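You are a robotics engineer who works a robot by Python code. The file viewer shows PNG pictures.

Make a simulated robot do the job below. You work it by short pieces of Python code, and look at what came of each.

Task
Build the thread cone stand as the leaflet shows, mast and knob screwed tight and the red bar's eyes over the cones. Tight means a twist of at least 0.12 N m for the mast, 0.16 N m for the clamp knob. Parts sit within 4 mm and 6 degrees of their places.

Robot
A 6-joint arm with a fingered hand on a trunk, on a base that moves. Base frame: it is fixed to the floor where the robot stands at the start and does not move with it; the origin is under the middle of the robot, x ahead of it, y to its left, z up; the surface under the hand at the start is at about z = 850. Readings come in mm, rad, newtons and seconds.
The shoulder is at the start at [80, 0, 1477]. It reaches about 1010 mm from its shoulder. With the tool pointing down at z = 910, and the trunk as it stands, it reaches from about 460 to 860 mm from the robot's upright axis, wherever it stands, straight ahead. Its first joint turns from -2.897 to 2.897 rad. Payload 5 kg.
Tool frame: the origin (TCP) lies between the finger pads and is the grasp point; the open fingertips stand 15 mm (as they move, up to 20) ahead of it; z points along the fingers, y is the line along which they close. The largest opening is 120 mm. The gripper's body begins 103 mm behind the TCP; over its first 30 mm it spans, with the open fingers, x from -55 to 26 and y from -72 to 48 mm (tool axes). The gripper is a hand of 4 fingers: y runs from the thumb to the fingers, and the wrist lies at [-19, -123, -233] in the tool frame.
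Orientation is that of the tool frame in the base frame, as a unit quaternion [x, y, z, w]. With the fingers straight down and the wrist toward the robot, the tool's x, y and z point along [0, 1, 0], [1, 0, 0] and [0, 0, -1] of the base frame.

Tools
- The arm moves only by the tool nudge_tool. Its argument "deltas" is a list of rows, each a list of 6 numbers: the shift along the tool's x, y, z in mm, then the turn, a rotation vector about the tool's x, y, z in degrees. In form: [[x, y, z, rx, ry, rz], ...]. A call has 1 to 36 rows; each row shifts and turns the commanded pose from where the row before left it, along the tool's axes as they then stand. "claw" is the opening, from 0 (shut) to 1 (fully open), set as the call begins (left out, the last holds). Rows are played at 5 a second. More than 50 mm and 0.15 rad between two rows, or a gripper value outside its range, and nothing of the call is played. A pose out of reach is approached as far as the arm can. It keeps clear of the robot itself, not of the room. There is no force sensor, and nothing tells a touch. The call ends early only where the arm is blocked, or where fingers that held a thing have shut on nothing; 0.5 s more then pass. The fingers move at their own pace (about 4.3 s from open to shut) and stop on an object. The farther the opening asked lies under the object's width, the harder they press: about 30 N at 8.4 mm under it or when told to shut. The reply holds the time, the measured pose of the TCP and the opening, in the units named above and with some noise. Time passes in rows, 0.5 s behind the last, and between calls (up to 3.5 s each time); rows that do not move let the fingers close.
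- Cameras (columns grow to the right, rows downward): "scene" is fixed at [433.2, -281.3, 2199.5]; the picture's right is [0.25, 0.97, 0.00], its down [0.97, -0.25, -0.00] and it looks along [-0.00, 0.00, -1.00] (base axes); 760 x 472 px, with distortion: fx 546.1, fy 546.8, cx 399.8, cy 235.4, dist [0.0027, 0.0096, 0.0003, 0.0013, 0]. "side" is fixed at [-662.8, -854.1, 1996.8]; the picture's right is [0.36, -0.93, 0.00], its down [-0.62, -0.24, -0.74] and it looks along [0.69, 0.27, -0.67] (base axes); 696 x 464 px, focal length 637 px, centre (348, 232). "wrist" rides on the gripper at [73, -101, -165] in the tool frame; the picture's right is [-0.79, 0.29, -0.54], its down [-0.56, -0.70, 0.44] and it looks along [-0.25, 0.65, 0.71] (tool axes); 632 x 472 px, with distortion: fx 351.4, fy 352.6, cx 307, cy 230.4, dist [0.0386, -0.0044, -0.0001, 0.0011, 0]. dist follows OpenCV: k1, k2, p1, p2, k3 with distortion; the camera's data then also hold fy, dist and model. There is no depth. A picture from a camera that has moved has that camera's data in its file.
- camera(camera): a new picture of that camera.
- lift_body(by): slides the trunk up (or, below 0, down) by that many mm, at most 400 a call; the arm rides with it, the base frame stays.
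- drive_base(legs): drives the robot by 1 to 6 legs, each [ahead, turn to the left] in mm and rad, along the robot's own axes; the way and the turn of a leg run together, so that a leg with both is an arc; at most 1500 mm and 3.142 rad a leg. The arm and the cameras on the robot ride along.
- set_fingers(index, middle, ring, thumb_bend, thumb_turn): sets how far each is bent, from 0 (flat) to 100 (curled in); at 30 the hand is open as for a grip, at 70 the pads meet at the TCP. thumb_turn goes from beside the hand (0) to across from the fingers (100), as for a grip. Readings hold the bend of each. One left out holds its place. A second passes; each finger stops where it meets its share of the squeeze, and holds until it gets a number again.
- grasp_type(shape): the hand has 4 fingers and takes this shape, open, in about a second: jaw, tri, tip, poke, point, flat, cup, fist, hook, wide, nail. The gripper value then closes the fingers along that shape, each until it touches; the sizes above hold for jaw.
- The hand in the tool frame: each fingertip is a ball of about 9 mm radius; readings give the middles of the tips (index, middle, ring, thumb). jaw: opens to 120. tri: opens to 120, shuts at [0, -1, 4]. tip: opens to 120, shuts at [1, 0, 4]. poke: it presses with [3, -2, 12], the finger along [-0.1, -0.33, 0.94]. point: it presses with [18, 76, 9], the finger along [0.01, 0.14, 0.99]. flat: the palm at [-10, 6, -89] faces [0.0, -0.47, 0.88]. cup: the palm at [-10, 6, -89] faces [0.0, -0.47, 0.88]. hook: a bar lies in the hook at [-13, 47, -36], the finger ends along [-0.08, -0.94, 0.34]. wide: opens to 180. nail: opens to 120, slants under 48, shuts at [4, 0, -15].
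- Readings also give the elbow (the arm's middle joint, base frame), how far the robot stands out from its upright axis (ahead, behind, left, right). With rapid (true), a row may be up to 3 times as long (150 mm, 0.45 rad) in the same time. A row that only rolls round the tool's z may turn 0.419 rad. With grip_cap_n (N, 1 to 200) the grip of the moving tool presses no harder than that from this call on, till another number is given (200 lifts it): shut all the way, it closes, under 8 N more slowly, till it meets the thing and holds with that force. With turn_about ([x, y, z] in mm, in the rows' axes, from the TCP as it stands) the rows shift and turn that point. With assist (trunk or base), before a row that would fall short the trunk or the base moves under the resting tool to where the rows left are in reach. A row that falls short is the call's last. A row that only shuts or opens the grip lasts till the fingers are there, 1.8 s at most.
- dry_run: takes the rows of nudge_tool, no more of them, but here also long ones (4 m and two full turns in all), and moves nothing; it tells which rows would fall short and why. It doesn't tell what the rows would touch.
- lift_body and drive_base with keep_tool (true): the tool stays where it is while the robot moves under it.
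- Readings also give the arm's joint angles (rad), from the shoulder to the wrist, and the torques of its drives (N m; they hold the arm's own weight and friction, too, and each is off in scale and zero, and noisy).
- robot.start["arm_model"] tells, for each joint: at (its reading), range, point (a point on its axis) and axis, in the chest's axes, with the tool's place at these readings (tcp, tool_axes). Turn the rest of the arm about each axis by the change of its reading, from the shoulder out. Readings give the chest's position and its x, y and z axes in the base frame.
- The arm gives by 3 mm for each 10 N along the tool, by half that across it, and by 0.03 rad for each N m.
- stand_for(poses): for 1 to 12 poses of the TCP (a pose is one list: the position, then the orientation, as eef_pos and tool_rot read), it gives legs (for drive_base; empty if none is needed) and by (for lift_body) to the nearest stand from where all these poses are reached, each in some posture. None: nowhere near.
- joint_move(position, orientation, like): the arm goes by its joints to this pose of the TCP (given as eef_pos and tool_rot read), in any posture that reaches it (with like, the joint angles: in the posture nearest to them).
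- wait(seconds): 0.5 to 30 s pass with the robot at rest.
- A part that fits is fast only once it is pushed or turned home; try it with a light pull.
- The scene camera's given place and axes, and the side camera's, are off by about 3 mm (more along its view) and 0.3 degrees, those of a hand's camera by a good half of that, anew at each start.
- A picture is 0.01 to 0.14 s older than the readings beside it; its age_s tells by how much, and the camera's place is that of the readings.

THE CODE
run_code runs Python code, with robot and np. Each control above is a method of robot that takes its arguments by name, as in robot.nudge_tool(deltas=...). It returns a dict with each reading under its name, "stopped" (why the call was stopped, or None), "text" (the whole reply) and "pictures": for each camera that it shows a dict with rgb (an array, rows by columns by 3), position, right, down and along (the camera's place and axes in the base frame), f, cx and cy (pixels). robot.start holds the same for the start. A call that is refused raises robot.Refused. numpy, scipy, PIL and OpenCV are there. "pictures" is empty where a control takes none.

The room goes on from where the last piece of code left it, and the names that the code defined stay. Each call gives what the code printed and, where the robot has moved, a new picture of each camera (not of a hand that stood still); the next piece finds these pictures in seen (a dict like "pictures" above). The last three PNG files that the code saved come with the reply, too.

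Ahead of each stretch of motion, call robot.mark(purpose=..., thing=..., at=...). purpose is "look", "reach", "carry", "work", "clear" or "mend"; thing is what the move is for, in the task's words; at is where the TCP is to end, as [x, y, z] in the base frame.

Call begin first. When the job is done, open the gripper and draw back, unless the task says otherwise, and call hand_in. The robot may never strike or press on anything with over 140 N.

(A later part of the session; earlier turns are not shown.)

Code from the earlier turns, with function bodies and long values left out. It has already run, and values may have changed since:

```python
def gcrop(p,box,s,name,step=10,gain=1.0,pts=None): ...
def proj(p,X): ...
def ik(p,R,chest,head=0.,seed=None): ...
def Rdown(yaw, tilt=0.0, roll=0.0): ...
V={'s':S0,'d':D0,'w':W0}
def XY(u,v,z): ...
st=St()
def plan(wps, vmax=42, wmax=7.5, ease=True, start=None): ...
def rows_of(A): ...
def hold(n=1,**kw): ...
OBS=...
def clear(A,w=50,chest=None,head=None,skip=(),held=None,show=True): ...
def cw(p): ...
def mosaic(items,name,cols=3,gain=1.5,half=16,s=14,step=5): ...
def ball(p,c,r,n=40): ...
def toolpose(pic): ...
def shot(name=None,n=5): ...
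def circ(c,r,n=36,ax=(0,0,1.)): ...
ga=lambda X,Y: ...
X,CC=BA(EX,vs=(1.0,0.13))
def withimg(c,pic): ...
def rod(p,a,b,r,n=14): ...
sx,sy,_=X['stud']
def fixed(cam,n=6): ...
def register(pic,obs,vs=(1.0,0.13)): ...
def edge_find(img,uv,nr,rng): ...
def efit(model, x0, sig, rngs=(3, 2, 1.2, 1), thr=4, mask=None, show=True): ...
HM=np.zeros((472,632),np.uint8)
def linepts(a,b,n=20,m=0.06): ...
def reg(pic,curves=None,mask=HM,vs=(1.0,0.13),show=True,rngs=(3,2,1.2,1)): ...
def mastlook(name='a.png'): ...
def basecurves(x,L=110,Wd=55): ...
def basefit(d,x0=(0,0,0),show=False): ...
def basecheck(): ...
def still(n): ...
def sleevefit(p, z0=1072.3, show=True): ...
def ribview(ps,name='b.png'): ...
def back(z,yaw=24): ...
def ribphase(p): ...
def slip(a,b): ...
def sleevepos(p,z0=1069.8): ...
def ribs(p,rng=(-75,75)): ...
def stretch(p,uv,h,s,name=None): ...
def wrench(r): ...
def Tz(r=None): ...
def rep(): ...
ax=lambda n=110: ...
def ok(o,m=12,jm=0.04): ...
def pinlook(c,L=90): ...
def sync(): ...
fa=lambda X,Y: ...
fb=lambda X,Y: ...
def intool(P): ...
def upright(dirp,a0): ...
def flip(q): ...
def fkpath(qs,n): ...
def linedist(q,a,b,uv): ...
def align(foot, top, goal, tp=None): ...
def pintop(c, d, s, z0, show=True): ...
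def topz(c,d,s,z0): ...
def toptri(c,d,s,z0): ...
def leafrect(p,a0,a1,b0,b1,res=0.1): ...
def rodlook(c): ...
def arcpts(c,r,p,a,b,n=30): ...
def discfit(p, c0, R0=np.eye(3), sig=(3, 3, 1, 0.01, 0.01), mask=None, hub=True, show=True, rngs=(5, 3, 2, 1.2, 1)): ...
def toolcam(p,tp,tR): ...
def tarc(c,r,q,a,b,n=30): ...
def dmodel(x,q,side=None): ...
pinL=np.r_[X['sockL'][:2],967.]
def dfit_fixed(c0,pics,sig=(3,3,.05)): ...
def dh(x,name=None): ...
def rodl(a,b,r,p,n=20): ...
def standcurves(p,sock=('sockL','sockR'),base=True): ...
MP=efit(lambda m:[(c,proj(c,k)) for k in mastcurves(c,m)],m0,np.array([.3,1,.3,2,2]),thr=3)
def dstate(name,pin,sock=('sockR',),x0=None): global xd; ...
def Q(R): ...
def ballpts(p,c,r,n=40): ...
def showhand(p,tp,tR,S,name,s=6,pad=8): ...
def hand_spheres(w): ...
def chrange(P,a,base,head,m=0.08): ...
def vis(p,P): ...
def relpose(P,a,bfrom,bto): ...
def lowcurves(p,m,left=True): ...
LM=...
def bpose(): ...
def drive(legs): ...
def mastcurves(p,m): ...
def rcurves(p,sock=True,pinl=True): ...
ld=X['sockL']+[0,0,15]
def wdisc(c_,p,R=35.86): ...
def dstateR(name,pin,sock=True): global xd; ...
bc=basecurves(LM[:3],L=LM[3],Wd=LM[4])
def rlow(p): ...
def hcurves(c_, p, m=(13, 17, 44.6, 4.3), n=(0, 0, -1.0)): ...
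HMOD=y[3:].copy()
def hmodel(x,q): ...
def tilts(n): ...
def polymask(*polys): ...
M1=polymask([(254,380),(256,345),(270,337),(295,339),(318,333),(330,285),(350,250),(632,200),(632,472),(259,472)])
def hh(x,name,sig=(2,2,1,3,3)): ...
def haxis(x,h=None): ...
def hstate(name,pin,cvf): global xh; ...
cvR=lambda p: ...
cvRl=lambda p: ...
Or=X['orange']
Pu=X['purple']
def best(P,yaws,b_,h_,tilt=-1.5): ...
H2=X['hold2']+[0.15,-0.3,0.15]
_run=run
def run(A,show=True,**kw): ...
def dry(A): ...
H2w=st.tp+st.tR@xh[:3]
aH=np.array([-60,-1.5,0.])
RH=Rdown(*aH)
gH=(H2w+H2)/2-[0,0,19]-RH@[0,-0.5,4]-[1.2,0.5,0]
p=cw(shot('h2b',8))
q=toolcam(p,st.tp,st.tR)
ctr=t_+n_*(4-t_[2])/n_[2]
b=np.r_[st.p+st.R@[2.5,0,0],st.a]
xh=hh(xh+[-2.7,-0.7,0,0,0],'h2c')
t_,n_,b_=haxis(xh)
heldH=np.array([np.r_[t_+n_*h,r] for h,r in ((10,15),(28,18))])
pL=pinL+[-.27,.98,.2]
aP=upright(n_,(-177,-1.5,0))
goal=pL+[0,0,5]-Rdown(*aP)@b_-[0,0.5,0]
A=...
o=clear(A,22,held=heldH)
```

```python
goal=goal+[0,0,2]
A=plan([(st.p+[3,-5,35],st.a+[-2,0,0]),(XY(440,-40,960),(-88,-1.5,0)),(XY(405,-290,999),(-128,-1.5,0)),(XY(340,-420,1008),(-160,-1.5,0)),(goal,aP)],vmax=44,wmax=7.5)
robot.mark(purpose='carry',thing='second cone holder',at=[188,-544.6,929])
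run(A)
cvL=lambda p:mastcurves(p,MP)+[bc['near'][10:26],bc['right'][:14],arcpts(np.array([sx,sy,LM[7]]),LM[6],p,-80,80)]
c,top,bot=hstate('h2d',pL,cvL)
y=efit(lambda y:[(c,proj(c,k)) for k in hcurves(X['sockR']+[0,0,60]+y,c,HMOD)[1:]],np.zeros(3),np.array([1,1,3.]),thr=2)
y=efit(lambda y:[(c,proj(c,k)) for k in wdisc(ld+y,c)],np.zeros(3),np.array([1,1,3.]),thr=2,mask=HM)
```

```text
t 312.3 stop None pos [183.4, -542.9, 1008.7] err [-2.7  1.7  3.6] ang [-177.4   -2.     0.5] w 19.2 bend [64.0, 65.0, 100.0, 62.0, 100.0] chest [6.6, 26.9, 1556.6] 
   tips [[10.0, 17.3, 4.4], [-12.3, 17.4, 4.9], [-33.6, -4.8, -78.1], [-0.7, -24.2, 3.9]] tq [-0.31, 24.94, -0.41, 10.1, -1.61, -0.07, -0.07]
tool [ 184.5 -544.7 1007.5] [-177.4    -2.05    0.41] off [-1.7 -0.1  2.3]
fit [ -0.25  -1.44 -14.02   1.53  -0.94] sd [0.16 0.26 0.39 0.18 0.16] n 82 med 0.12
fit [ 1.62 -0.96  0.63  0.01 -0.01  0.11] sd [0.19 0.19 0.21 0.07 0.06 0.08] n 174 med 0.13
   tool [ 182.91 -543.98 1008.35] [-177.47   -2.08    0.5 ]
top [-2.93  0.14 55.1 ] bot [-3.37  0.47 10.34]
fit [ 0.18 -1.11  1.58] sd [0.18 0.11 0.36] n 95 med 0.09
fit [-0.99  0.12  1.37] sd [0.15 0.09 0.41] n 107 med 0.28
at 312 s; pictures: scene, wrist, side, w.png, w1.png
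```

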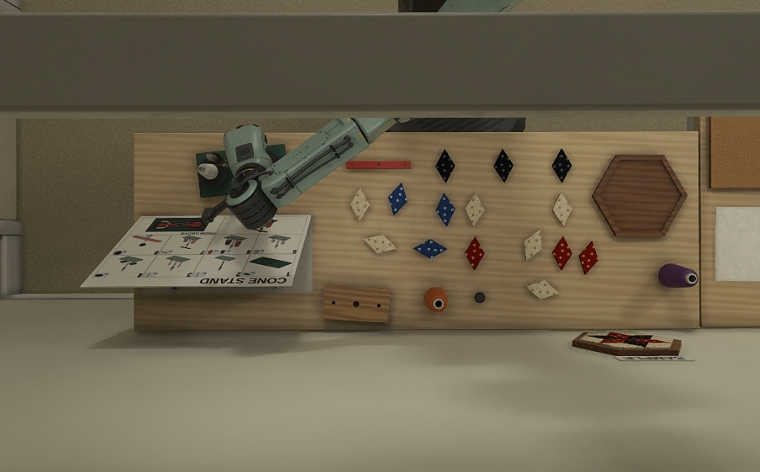

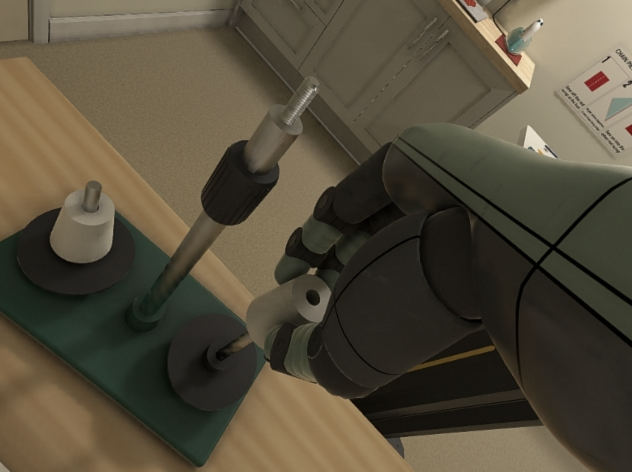

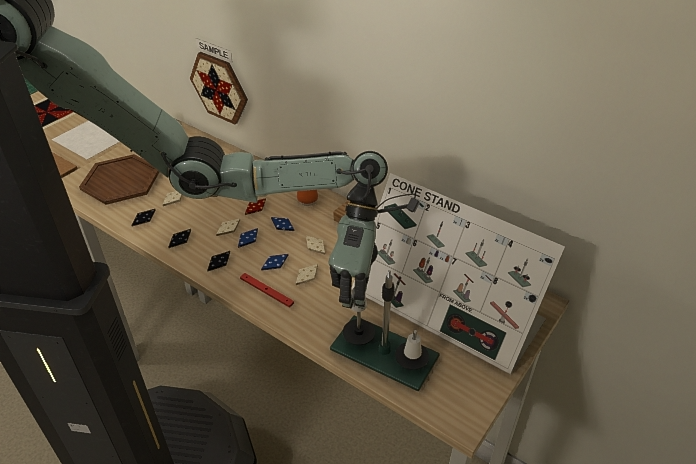

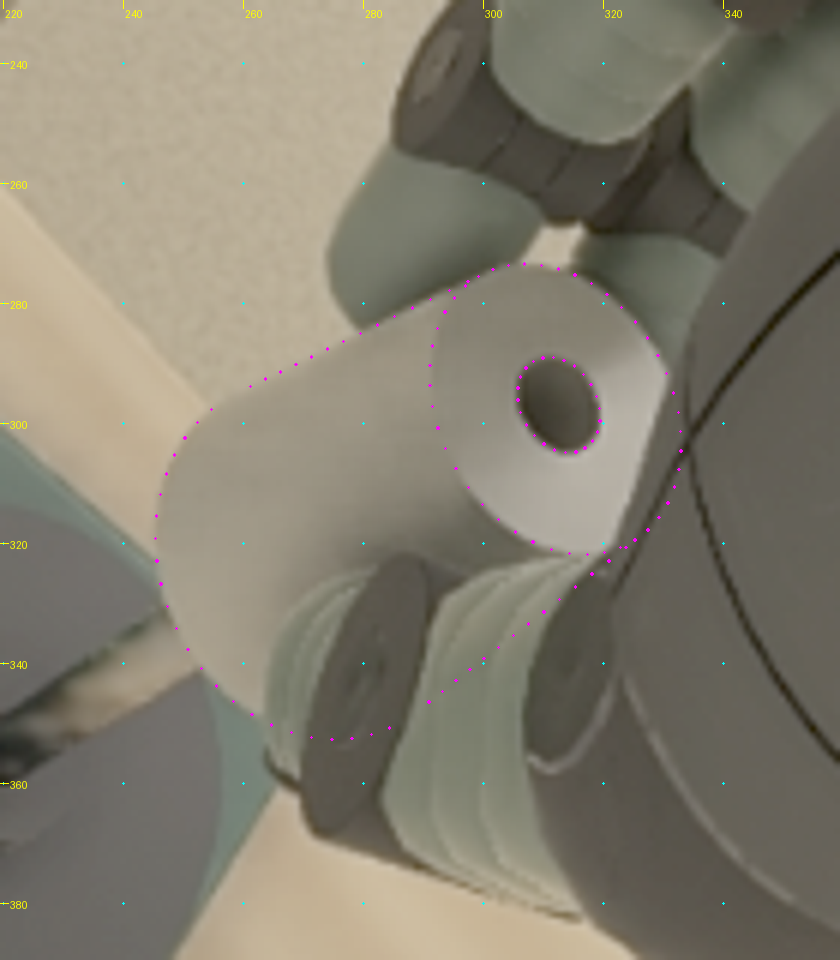

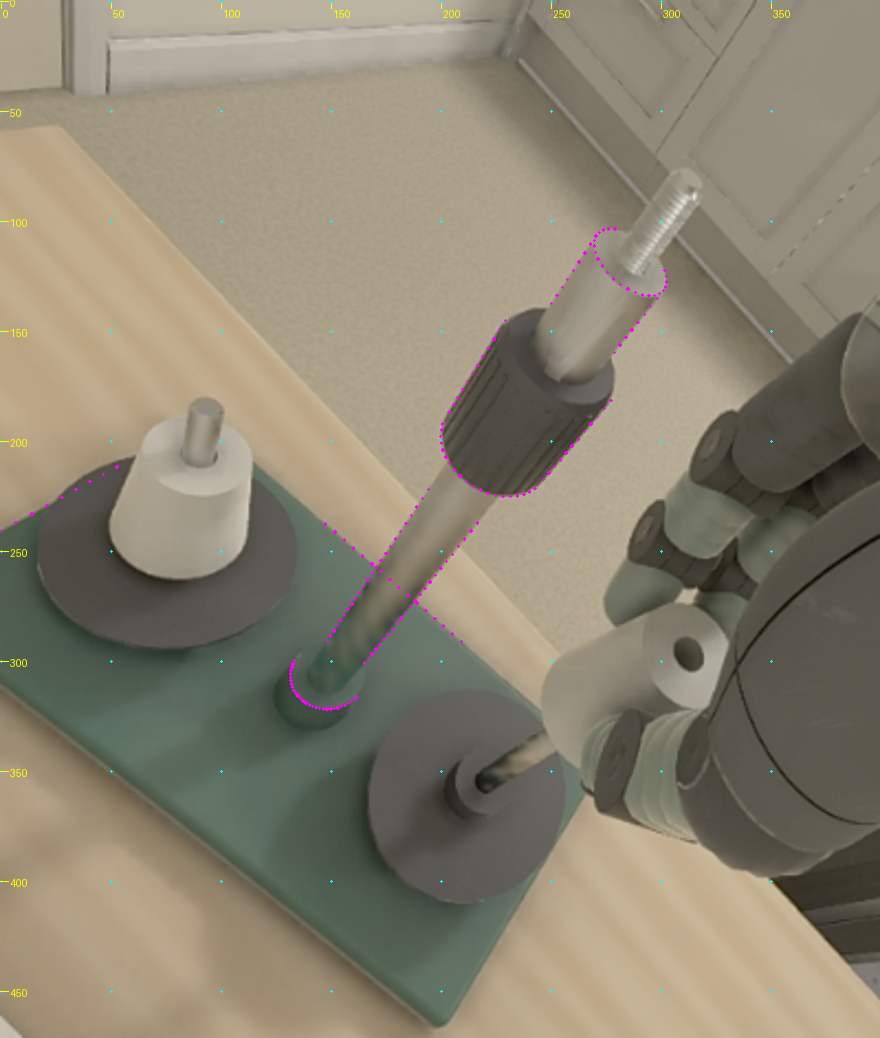

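```python
cvL=lambda p:mastcurves(p,MP)+[bc['near'][13:25],bc['right'][11:],arcpts(np.array([sx,sy,LM[7]]),LM[6],p,-80,80)]
c=reg(V['h2d'],cvL(cw(V['h2d'])),mask=HM); t_,n_,b_=haxis(xh); top=c['tp']+c['tR']@t_; bot=c['tp']+c['tR']@b_
cs=[reg(V[k],cvR(cw(V[k])),mask=HM,show=False) for k in ('d1f','h1f')]
def pm(y):
    T=pinL+[y[0],y[1],.2]; Bt=X['sockL']+[y[2],y[3],17]
    return [(cc,proj(cc,k)) for cc in cs for k in [circ(T,3,20)]+rodl(Bt+[0,0,5],T-[0,0,2],4,cc)]+[(c,proj(c,k)) for k in rodl(Bt+[0,0,3],Bt+(T-Bt)*.65,4,c)]
y=efit(pm,np.array([-.3,1,-.3,.3]),np.ones(4)*2); pL=pinL+[y[0],y[1],.2]
P_,a_=align(bot,top,pL+[0,0,3],c['tp']); print(P_-st.p,a_)
run(plan([(P_,a_)],vmax=4))
c,top,bot=hstate('h2e',pL,cvL)
```

```text
fit [ 1.61 -0.98  0.91  0.01 -0.03  0.08] sd [0.2  0.19 0.27 0.07 0.06 0.09] n 163 med 0.14
   tool [ 182.75 -543.98 1008.12] [-177.44   -2.06    0.5 ]
fit [-2.69  0.36 -1.04  0.03] sd [0.08 0.04 0.12 0.05] n 159 med 0.23
[ 0.811 -0.869 -7.125] [-177.03    -1.293    1.074]
t 313.6 stop None pos [183.8, -544.0, 999.8] err [-3.2  1.5  1.8] ang [-177.3   -1.7    1.2] w 19.2 bend [64.0, 65.0, 100.0, 62.0, 100.0] chest [6.7, 27.0, 1556.6] 
   tips [[10.0, 17.3, 4.4], [-12.3, 17.4, 4.9], [-33.6, -4.8, -78.1], [-0.7, -24.2, 3.9]] tq [0.05, 24.14, -0.57, 9.51, -1.61, -0.16, -0.14]
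tool [ 185.2 -545.9 1001.5] [-177.35   -1.74    0.99] off [-1.7 -0.4  3.5]
fit [ -0.3   -1.41 -13.99   1.52  -0.84] sd [0.16 0.26 0.39 0.18 0.16] n 81 med 0.11
fit [ 0.06 -0.62  1.52  0.04 -0.11  0.12] sd [0.2  0.19 0.2  0.07 0.06 0.08] n 174 med 0.14
   tool [ 183.82 -546.36 1000.57] [-177.36   -1.74    1.16]
top [ 0.28 -1.41 47.31] bot [ 0.12 -1.66  2.54]
at 314 s; pictures: scene, wrist, side, w.png, w1.png
```

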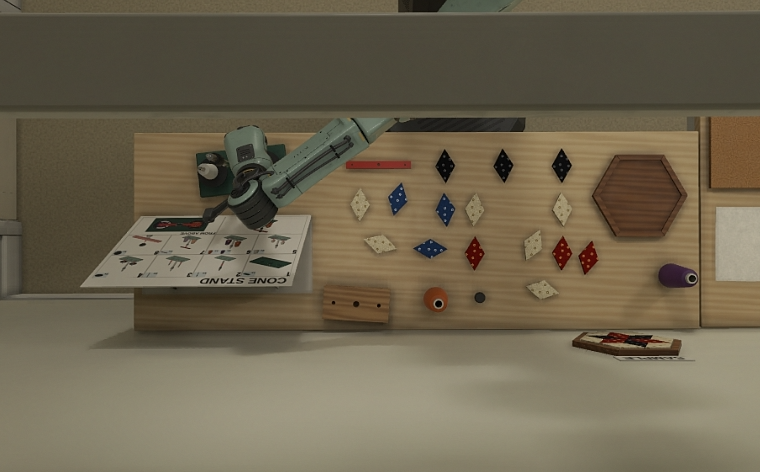

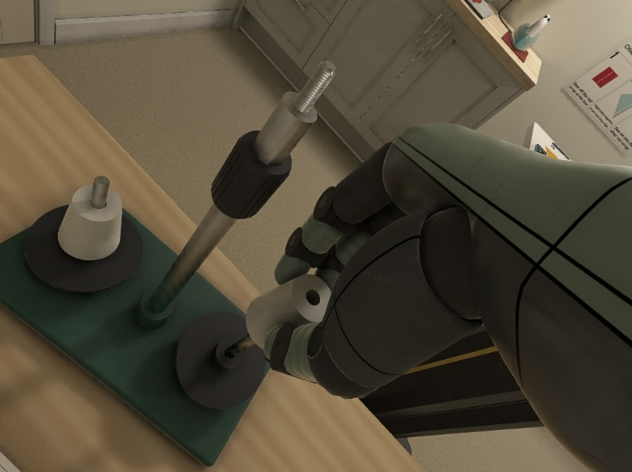

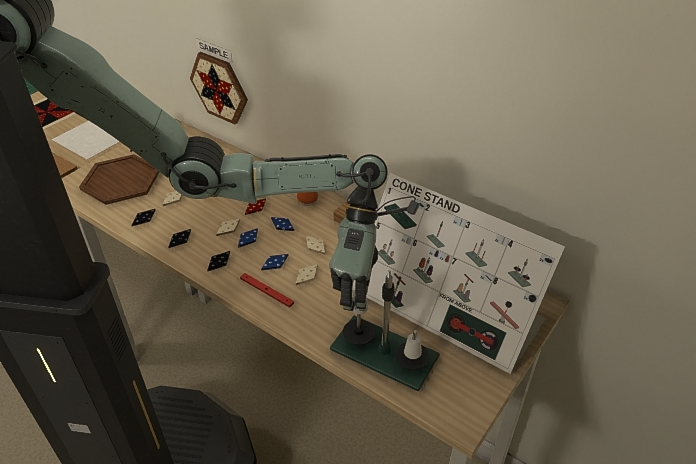

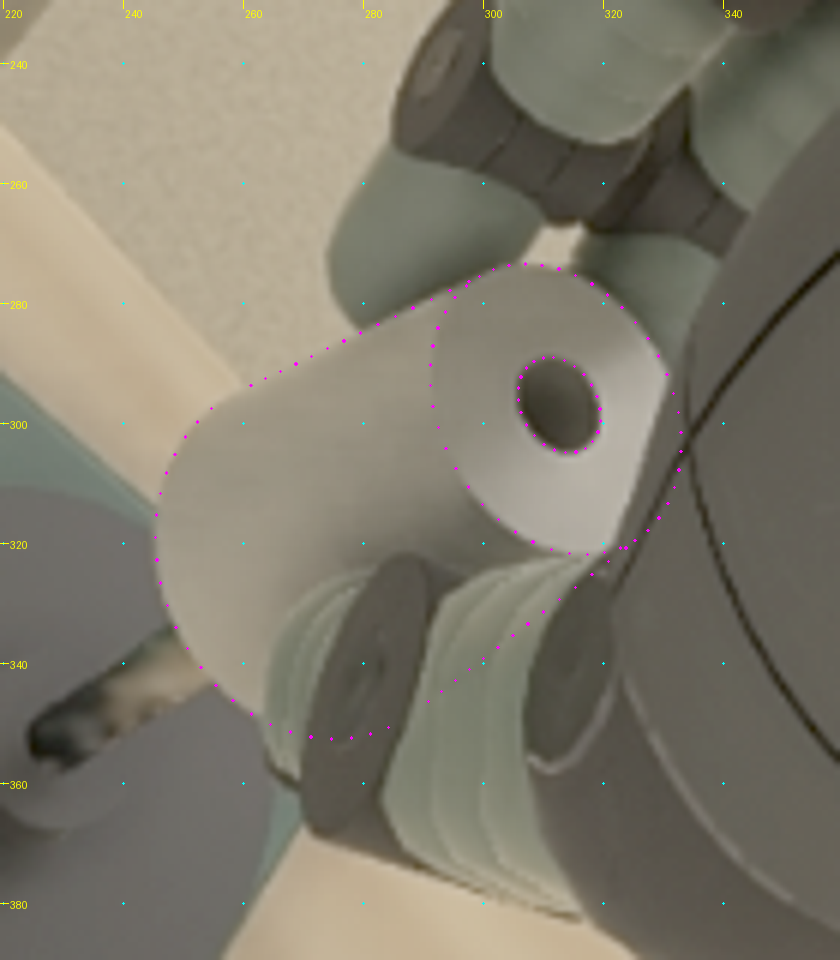

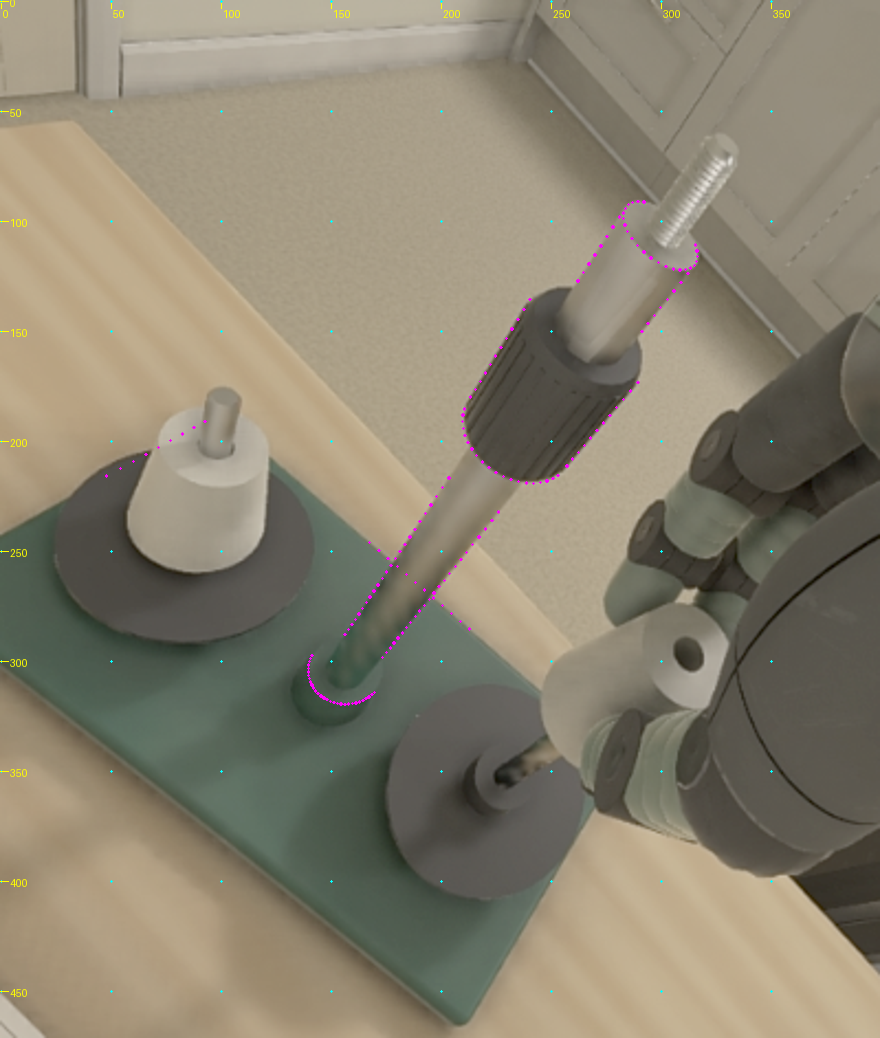

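```python
cvL=lambda p:mastcurves(p,MP)+[bc['near'][13:18],bc['near'][21:25],bc['right'][:9],arcpts(np.array([sx,sy,LM[7]]),LM[6],p,-80,80)]
c=reg(V['h2e'],cvL(cw(V['h2e'])),mask=HM); top=c['tp']+c['tR']@t_; bot=c['tp']+c['tR']@b_; print(top-pL,bot-pL)
Bt=X['sockL']+[y[2],y[3],17]
items=[]
for cc in cs:
    items.append((cc,proj(cc,pL),np.vstack([proj(cc,k) for k in [circ(pL,3,20)]+rodl(Bt,pL,4,cc)]),20))
    items.append((cc,proj(cc,pL),proj(cc,circ(pinL+[-.27,.98,.2],3,20)),20))
items.append((c,proj(c,Bt+[0,0,20]),np.vstack([proj(c,k) for k in rodl(Bt,pL,4,c)]),24))
mosaic(items,'/tmp/m.png',cols=3,half=16,s=12)
```

```text
fit [ 0.07 -0.6   1.5   0.04 -0.11  0.12] sd [0.2  0.19 0.19 0.07 0.06 0.08] n 173 med 0.14
   tool [ 183.83 -546.36 1000.59] [-177.36   -1.74    1.16]
[ 0.314 -1.455 47.353] [ 0.16  -1.631  2.59 ]
at 314 s; pictures: m.png
```

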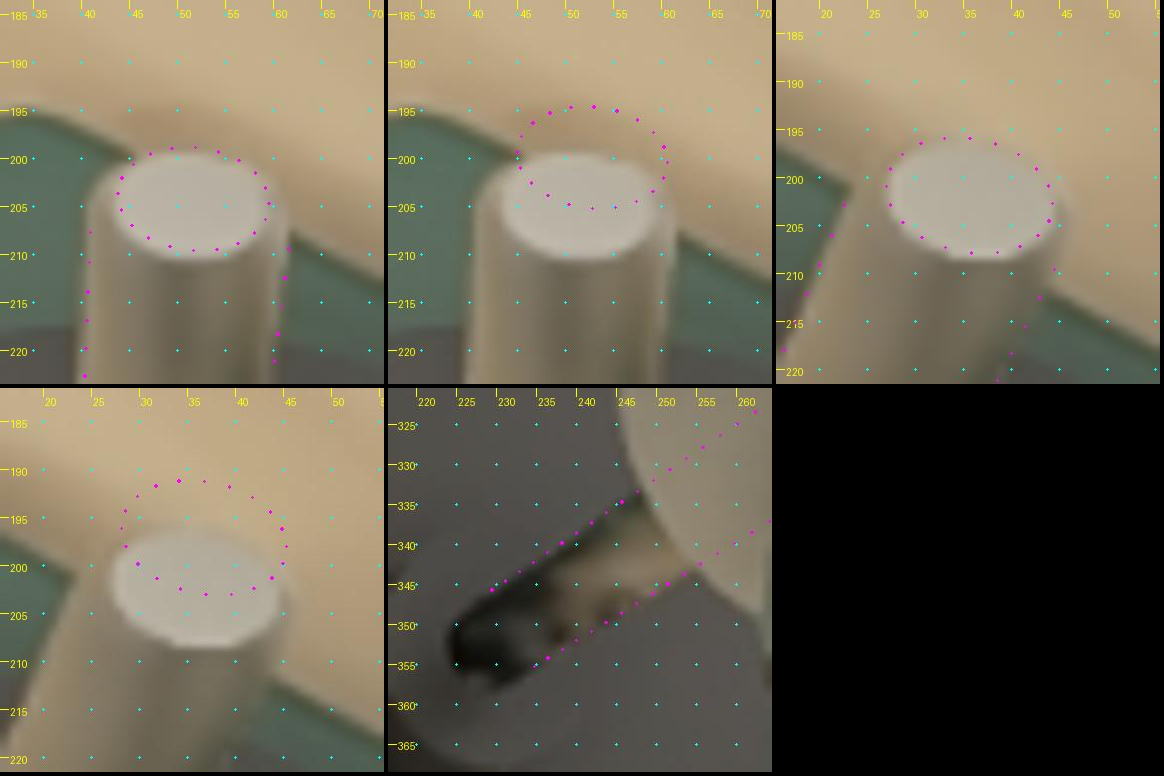

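```python
b=np.r_[st.p,st.a]
run(np.array([b+[-0.2,1.35,dz,0,0,0] for dz in (-0.6,-1.6,-3,-4.5,-6.5,-9)]))
c,top,bot=hstate('h2f',pinL,cvL)
```

```text
t 315.1 stop None pos [184.3, -543.6, 991.5] err [-2.5  0.6  2.5] ang [-177.4   -1.7    1.2] w 19.0 bend [64.0, 64.0, 100.0, 62.0, 100.0] chest [6.6, 26.9, 1556.6] 
   tips [[10.0, 17.3, 4.4], [-10.8, 17.9, 4.0], [-33.6, -4.8, -78.1], [-1.0, -24.0, 4.1]] tq [-0.23, 24.23, -0.39, 9.72, -1.73, -0.21, -0.04]
tool [ 185.6 -545.1  992.1] [-177.29   -1.69    1.15] off [-1.1 -0.9  3.1]
fit [ -0.13  -1.42 -14.12   1.44  -1.27] sd [0.17 0.26 0.39 0.18 0.16] n 80 med 0.1
fit [ 0.43 -1.54  1.62  0.05  0.03  0.07] sd [0.21 0.21 0.24 0.07 0.06 0.08] n 164 med 0.17
   tool [ 183.23 -545.34  992.04] [-177.33   -1.76    1.19]
top [-2.99 -0.2  39.11] bot [-3.24 -0.15 -5.66]
at 315 s; pictures: scene, wrist, side, w.png, w1.png
```

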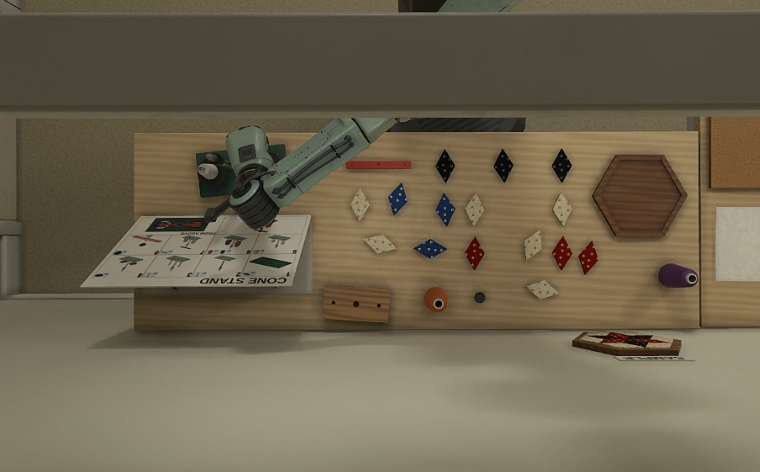

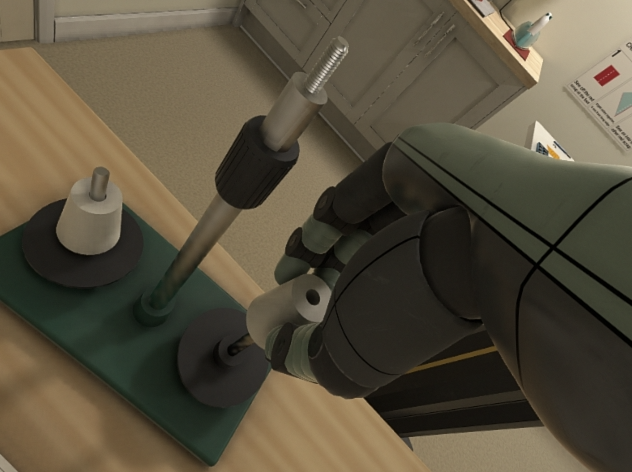

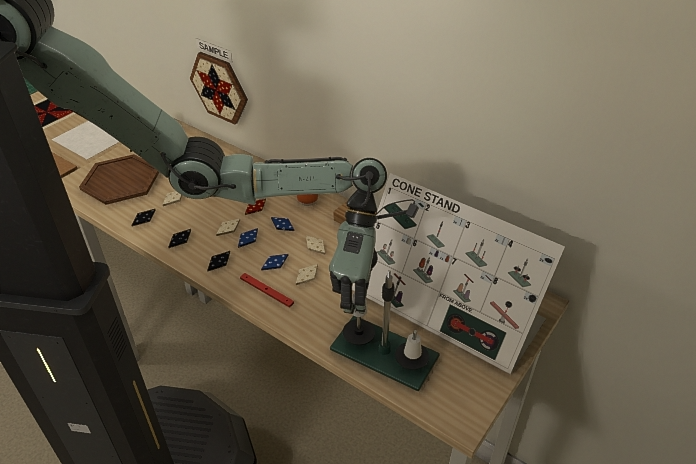

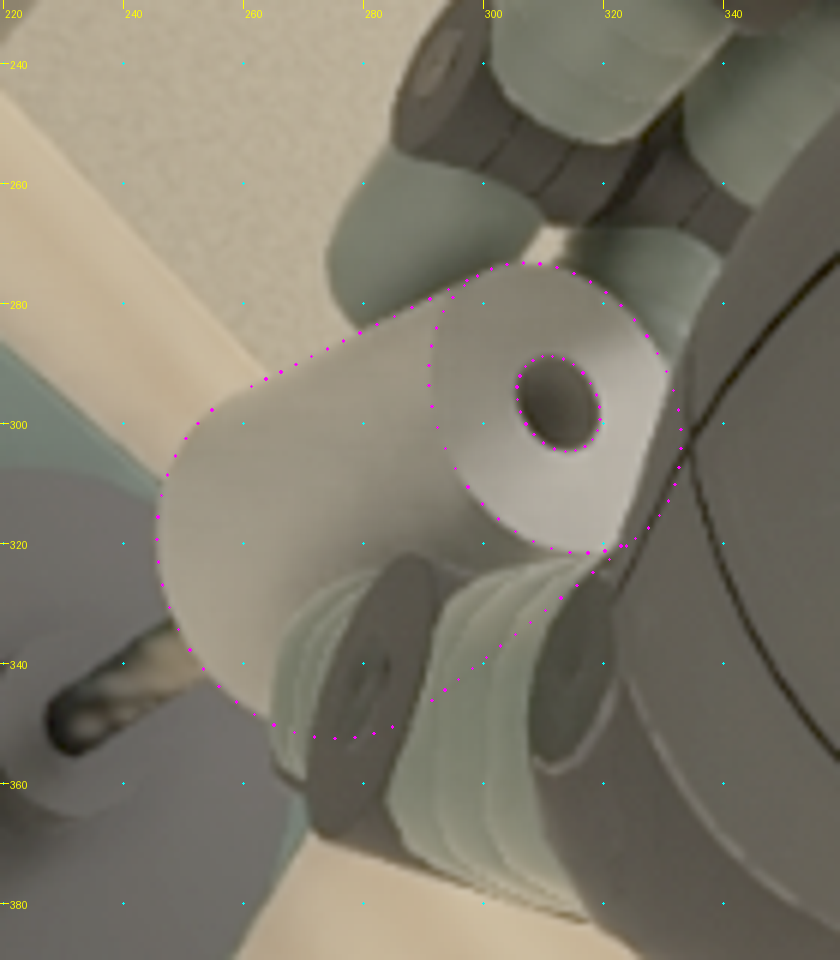

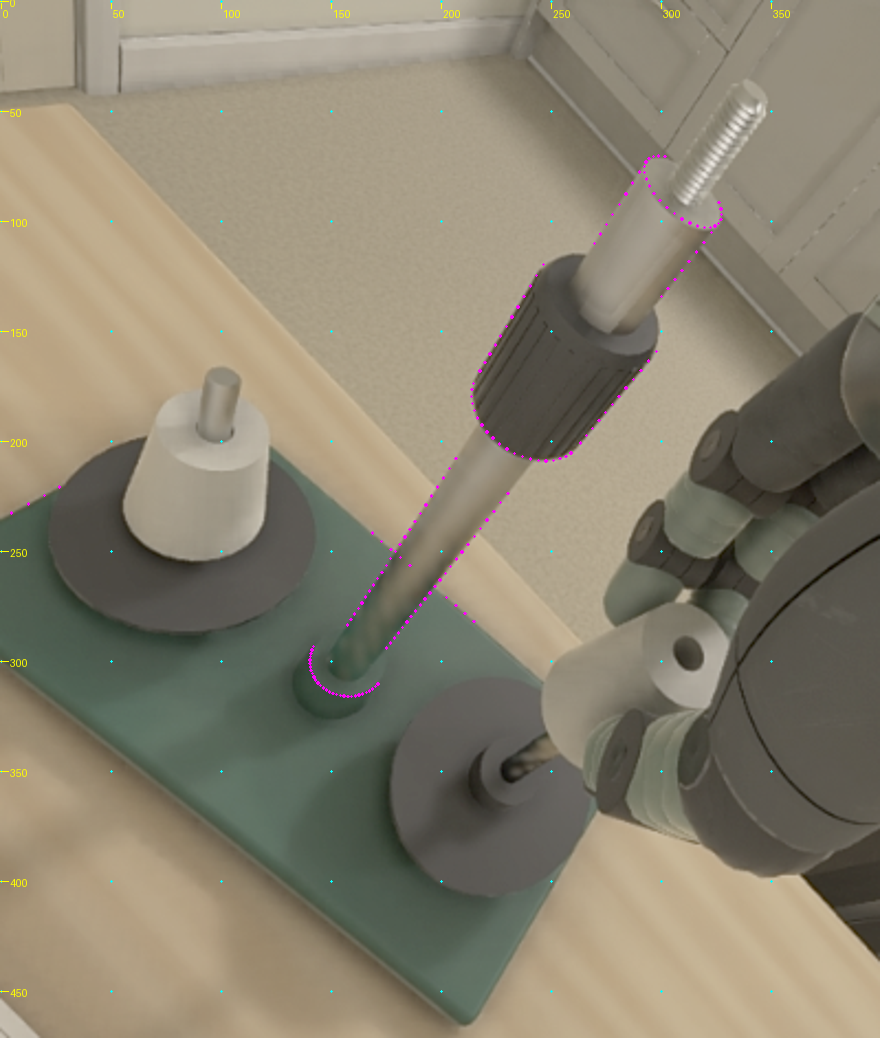

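```python
A=plan([(st.p+[2.3,0.1,-20],st.a),(st.p+[2.6,0.1,-62.3],st.a)],vmax=9); assert dry(A)
run(A)
cvLl=lambda p:mastcurves(p,MP)[:2]+[mastcurves(p,MP)[-1],bc['near'][13:18],bc['near'][23:26],bc['right'][:9],arcpts(np.array([sx,sy,LM[7]]),LM[6],p,-80,80)]
c,top,bot=hstate('h2g',X['sockL'],cvLl)
```

```text
every row is in reach
fingertips at the last pose, as now bent (base frame): [[170.0, -555.0, 924.0], [168.0, -533.0, 925.0], [192.0, -508.0, 1006.0], [210.0, -541.0, 924.0]]
t 317.2 stop None pos [184.9, -543.4, 929.9] err [-4.5  0.7  3.2] ang [-177.3   -1.6    1.1] w 19.1 bend [64.0, 64.0, 100.0, 61.0, 100.0] chest [6.6, 27.3, 1556.7] 
   tips [[12.8, 17.3, 4.8], [-10.8, 17.9, 4.0], [-33.6, -4.8, -78.1], [0.1, -24.4, 3.7]] tq [0.33, 23.97, -0.54, 9.45, -1.52, -0.23, -0.08]
tool [ 187.  -546.4  930.4] [-177.4    -1.67    1.24] off [-2.3 -2.4  3.7]
fit [  0.51  -1.36 -14.44   1.65  -1.62] sd [0.18 0.28 0.45 0.17 0.16] n 81 med 0.11
fit [ 1.46 -0.92  0.82 -0.11 -0.04 -0.06] sd [0.21 0.26 0.26 0.09 0.07 0.09] n 106 med 0.09
   tool [ 185.74 -545.48  930.86] [-177.4    -1.55    1.19]
top [-0.55 -0.97 63.01] bot [-0.49 -0.63 18.25]
at 317 s; pictures: scene, wrist, side, w.png, w1.png
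```

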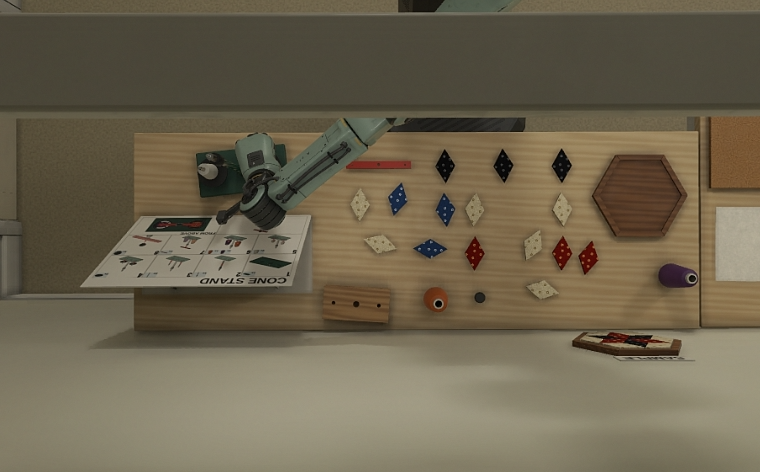

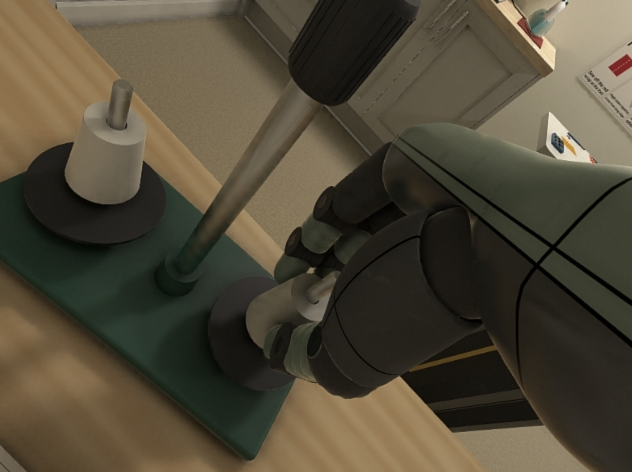

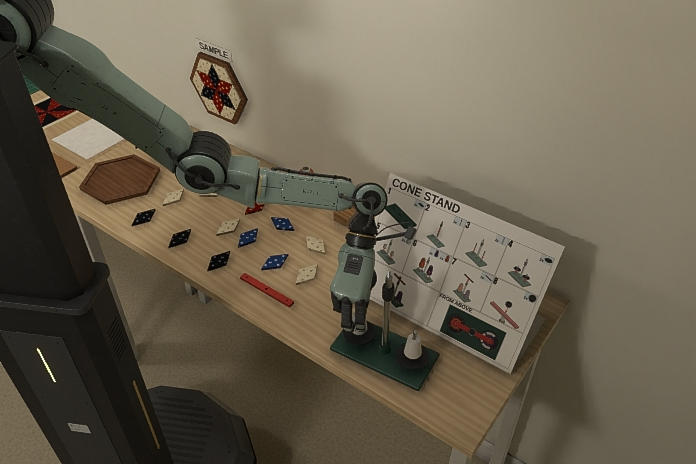

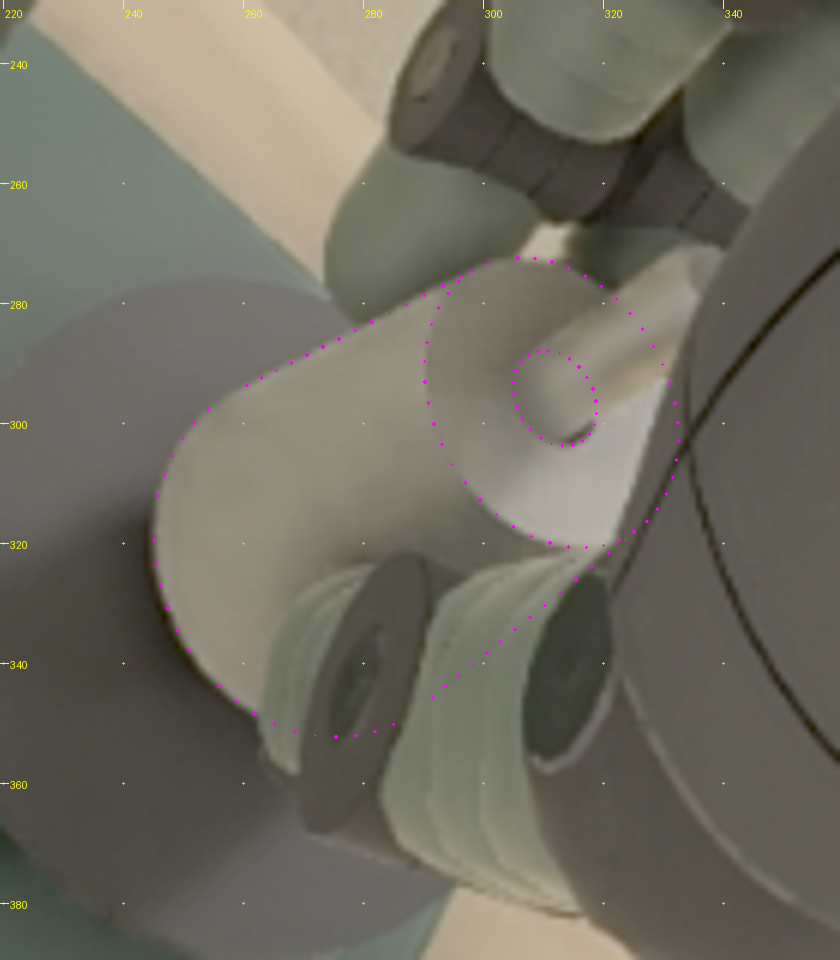

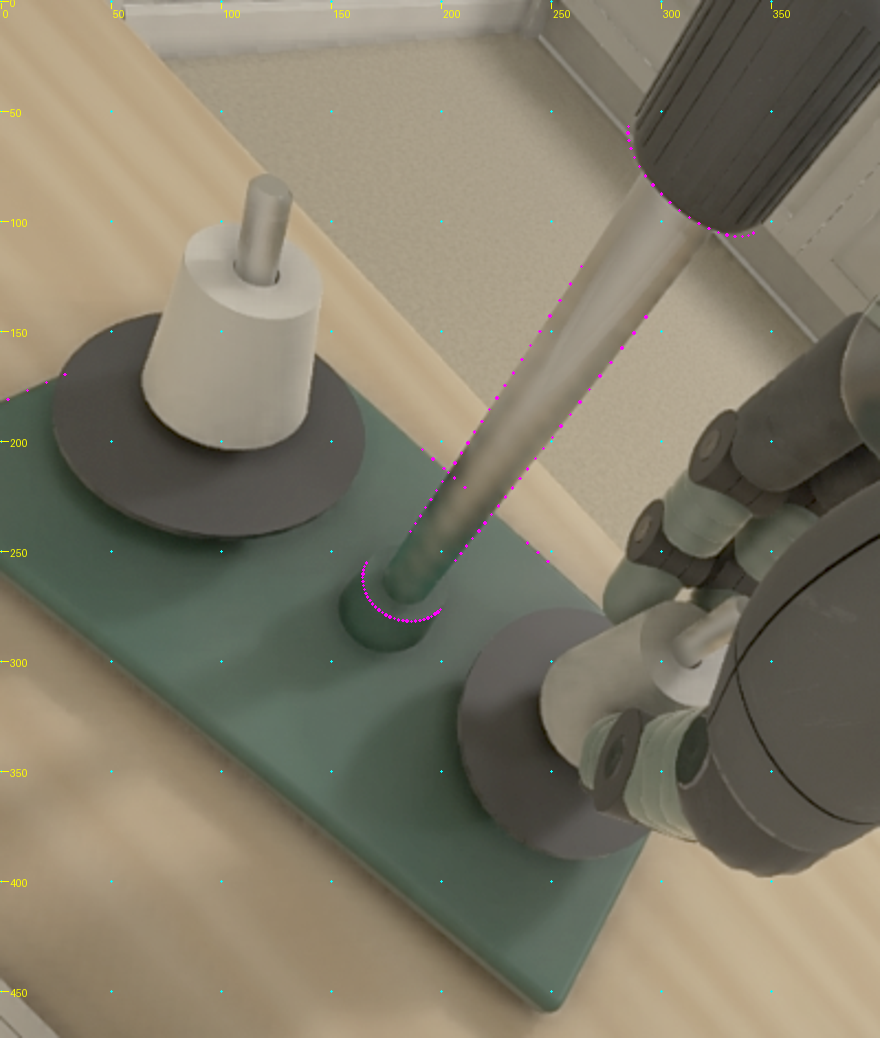

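```python
run(still(1)+[0.5,0.6,-2.0,0,0,0],show=False)
robot.mark(purpose='clear',thing='second cone holder',at=[188,-544,1000])
hold(1,claw=0.4)
p=cw(shot('h2h',8)); c=reg(V['h2h'],cvLl(p),mask=HM); q=toolcam(c,c['tp'],c['tR'])
x=efit(lambda x:hmodel(x,q),xh+[0,0,0.5,0,0],np.array([2,2,3,2,2]),mask=M1,rngs=(4,3,2,1.2,1),thr=1.5); t_,n_,b_=haxis(x)
print((c['tp']+c['tR']@t_-X['sockL']).round(2),(c['tp']+c['tR']@b_-X['sockL']).round(2))
gcrop(V['h2b'],(280,0,460,110),6,'/tmp/w.png',step=10,gain=1.6)
gcrop(V['d2fell'],(0,330,130,472),6,'/tmp/w1.png',step=10,gain=1.6)
ps=fixed('side',10); pc=fixed('scene',10)
mosaic([(ps,proj(ps,Or-[0,0,56]),None,24),(ps,proj(ps,Pu-[0,0,56]),None,24),(pc,proj(pc,Or-[0,0,56]),None,24),(pc,proj(pc,Pu-[0,0,56]),None,24)],'/tmp/m.png',cols=2,s=16)
```

```text
t 319.4 stop None pos [186.5, -541.4, 926.9] err [-3.4  2.1  2.2] ang [-177.3   -1.7    1. ] w 47.8 bend [54.0, 54.0, 95.0, 54.0, 100.0] chest [6.6, 26.9, 1556.6] 
   tips [[11.3, 32.5, 4.6], [-11.7, 34.0, 4.0], [-32.9, -8.1, -65.9], [-0.1, -35.1, 3.8]] tq [-0.39, 24.43, -0.48, 9.29, -1.61, -0.33, -0.02]
tool [ 188.6 -543.8  927.4] [-177.35   -1.7     1.1 ] off [-1.3 -0.4  2.7]
fit [ 0.52 -1.16  2.17  0.08  0.01  0.08] sd [0.24 0.27 0.25 0.09 0.07 0.08] n 91 med 0.11
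   tool [ 185.92 -543.8   926.81] [-177.37   -1.8     1.17]
fit [  0.63  -1.8  -16.79   1.9   -0.94] sd [0.15 0.23 0.36 0.17 0.14] n 85 med 0.11
[ 0.21  0.65 61.29] [ 0.3   0.48 16.53]
at 319 s; pictures: scene, wrist, side, w.png, w1.png, m.png
```

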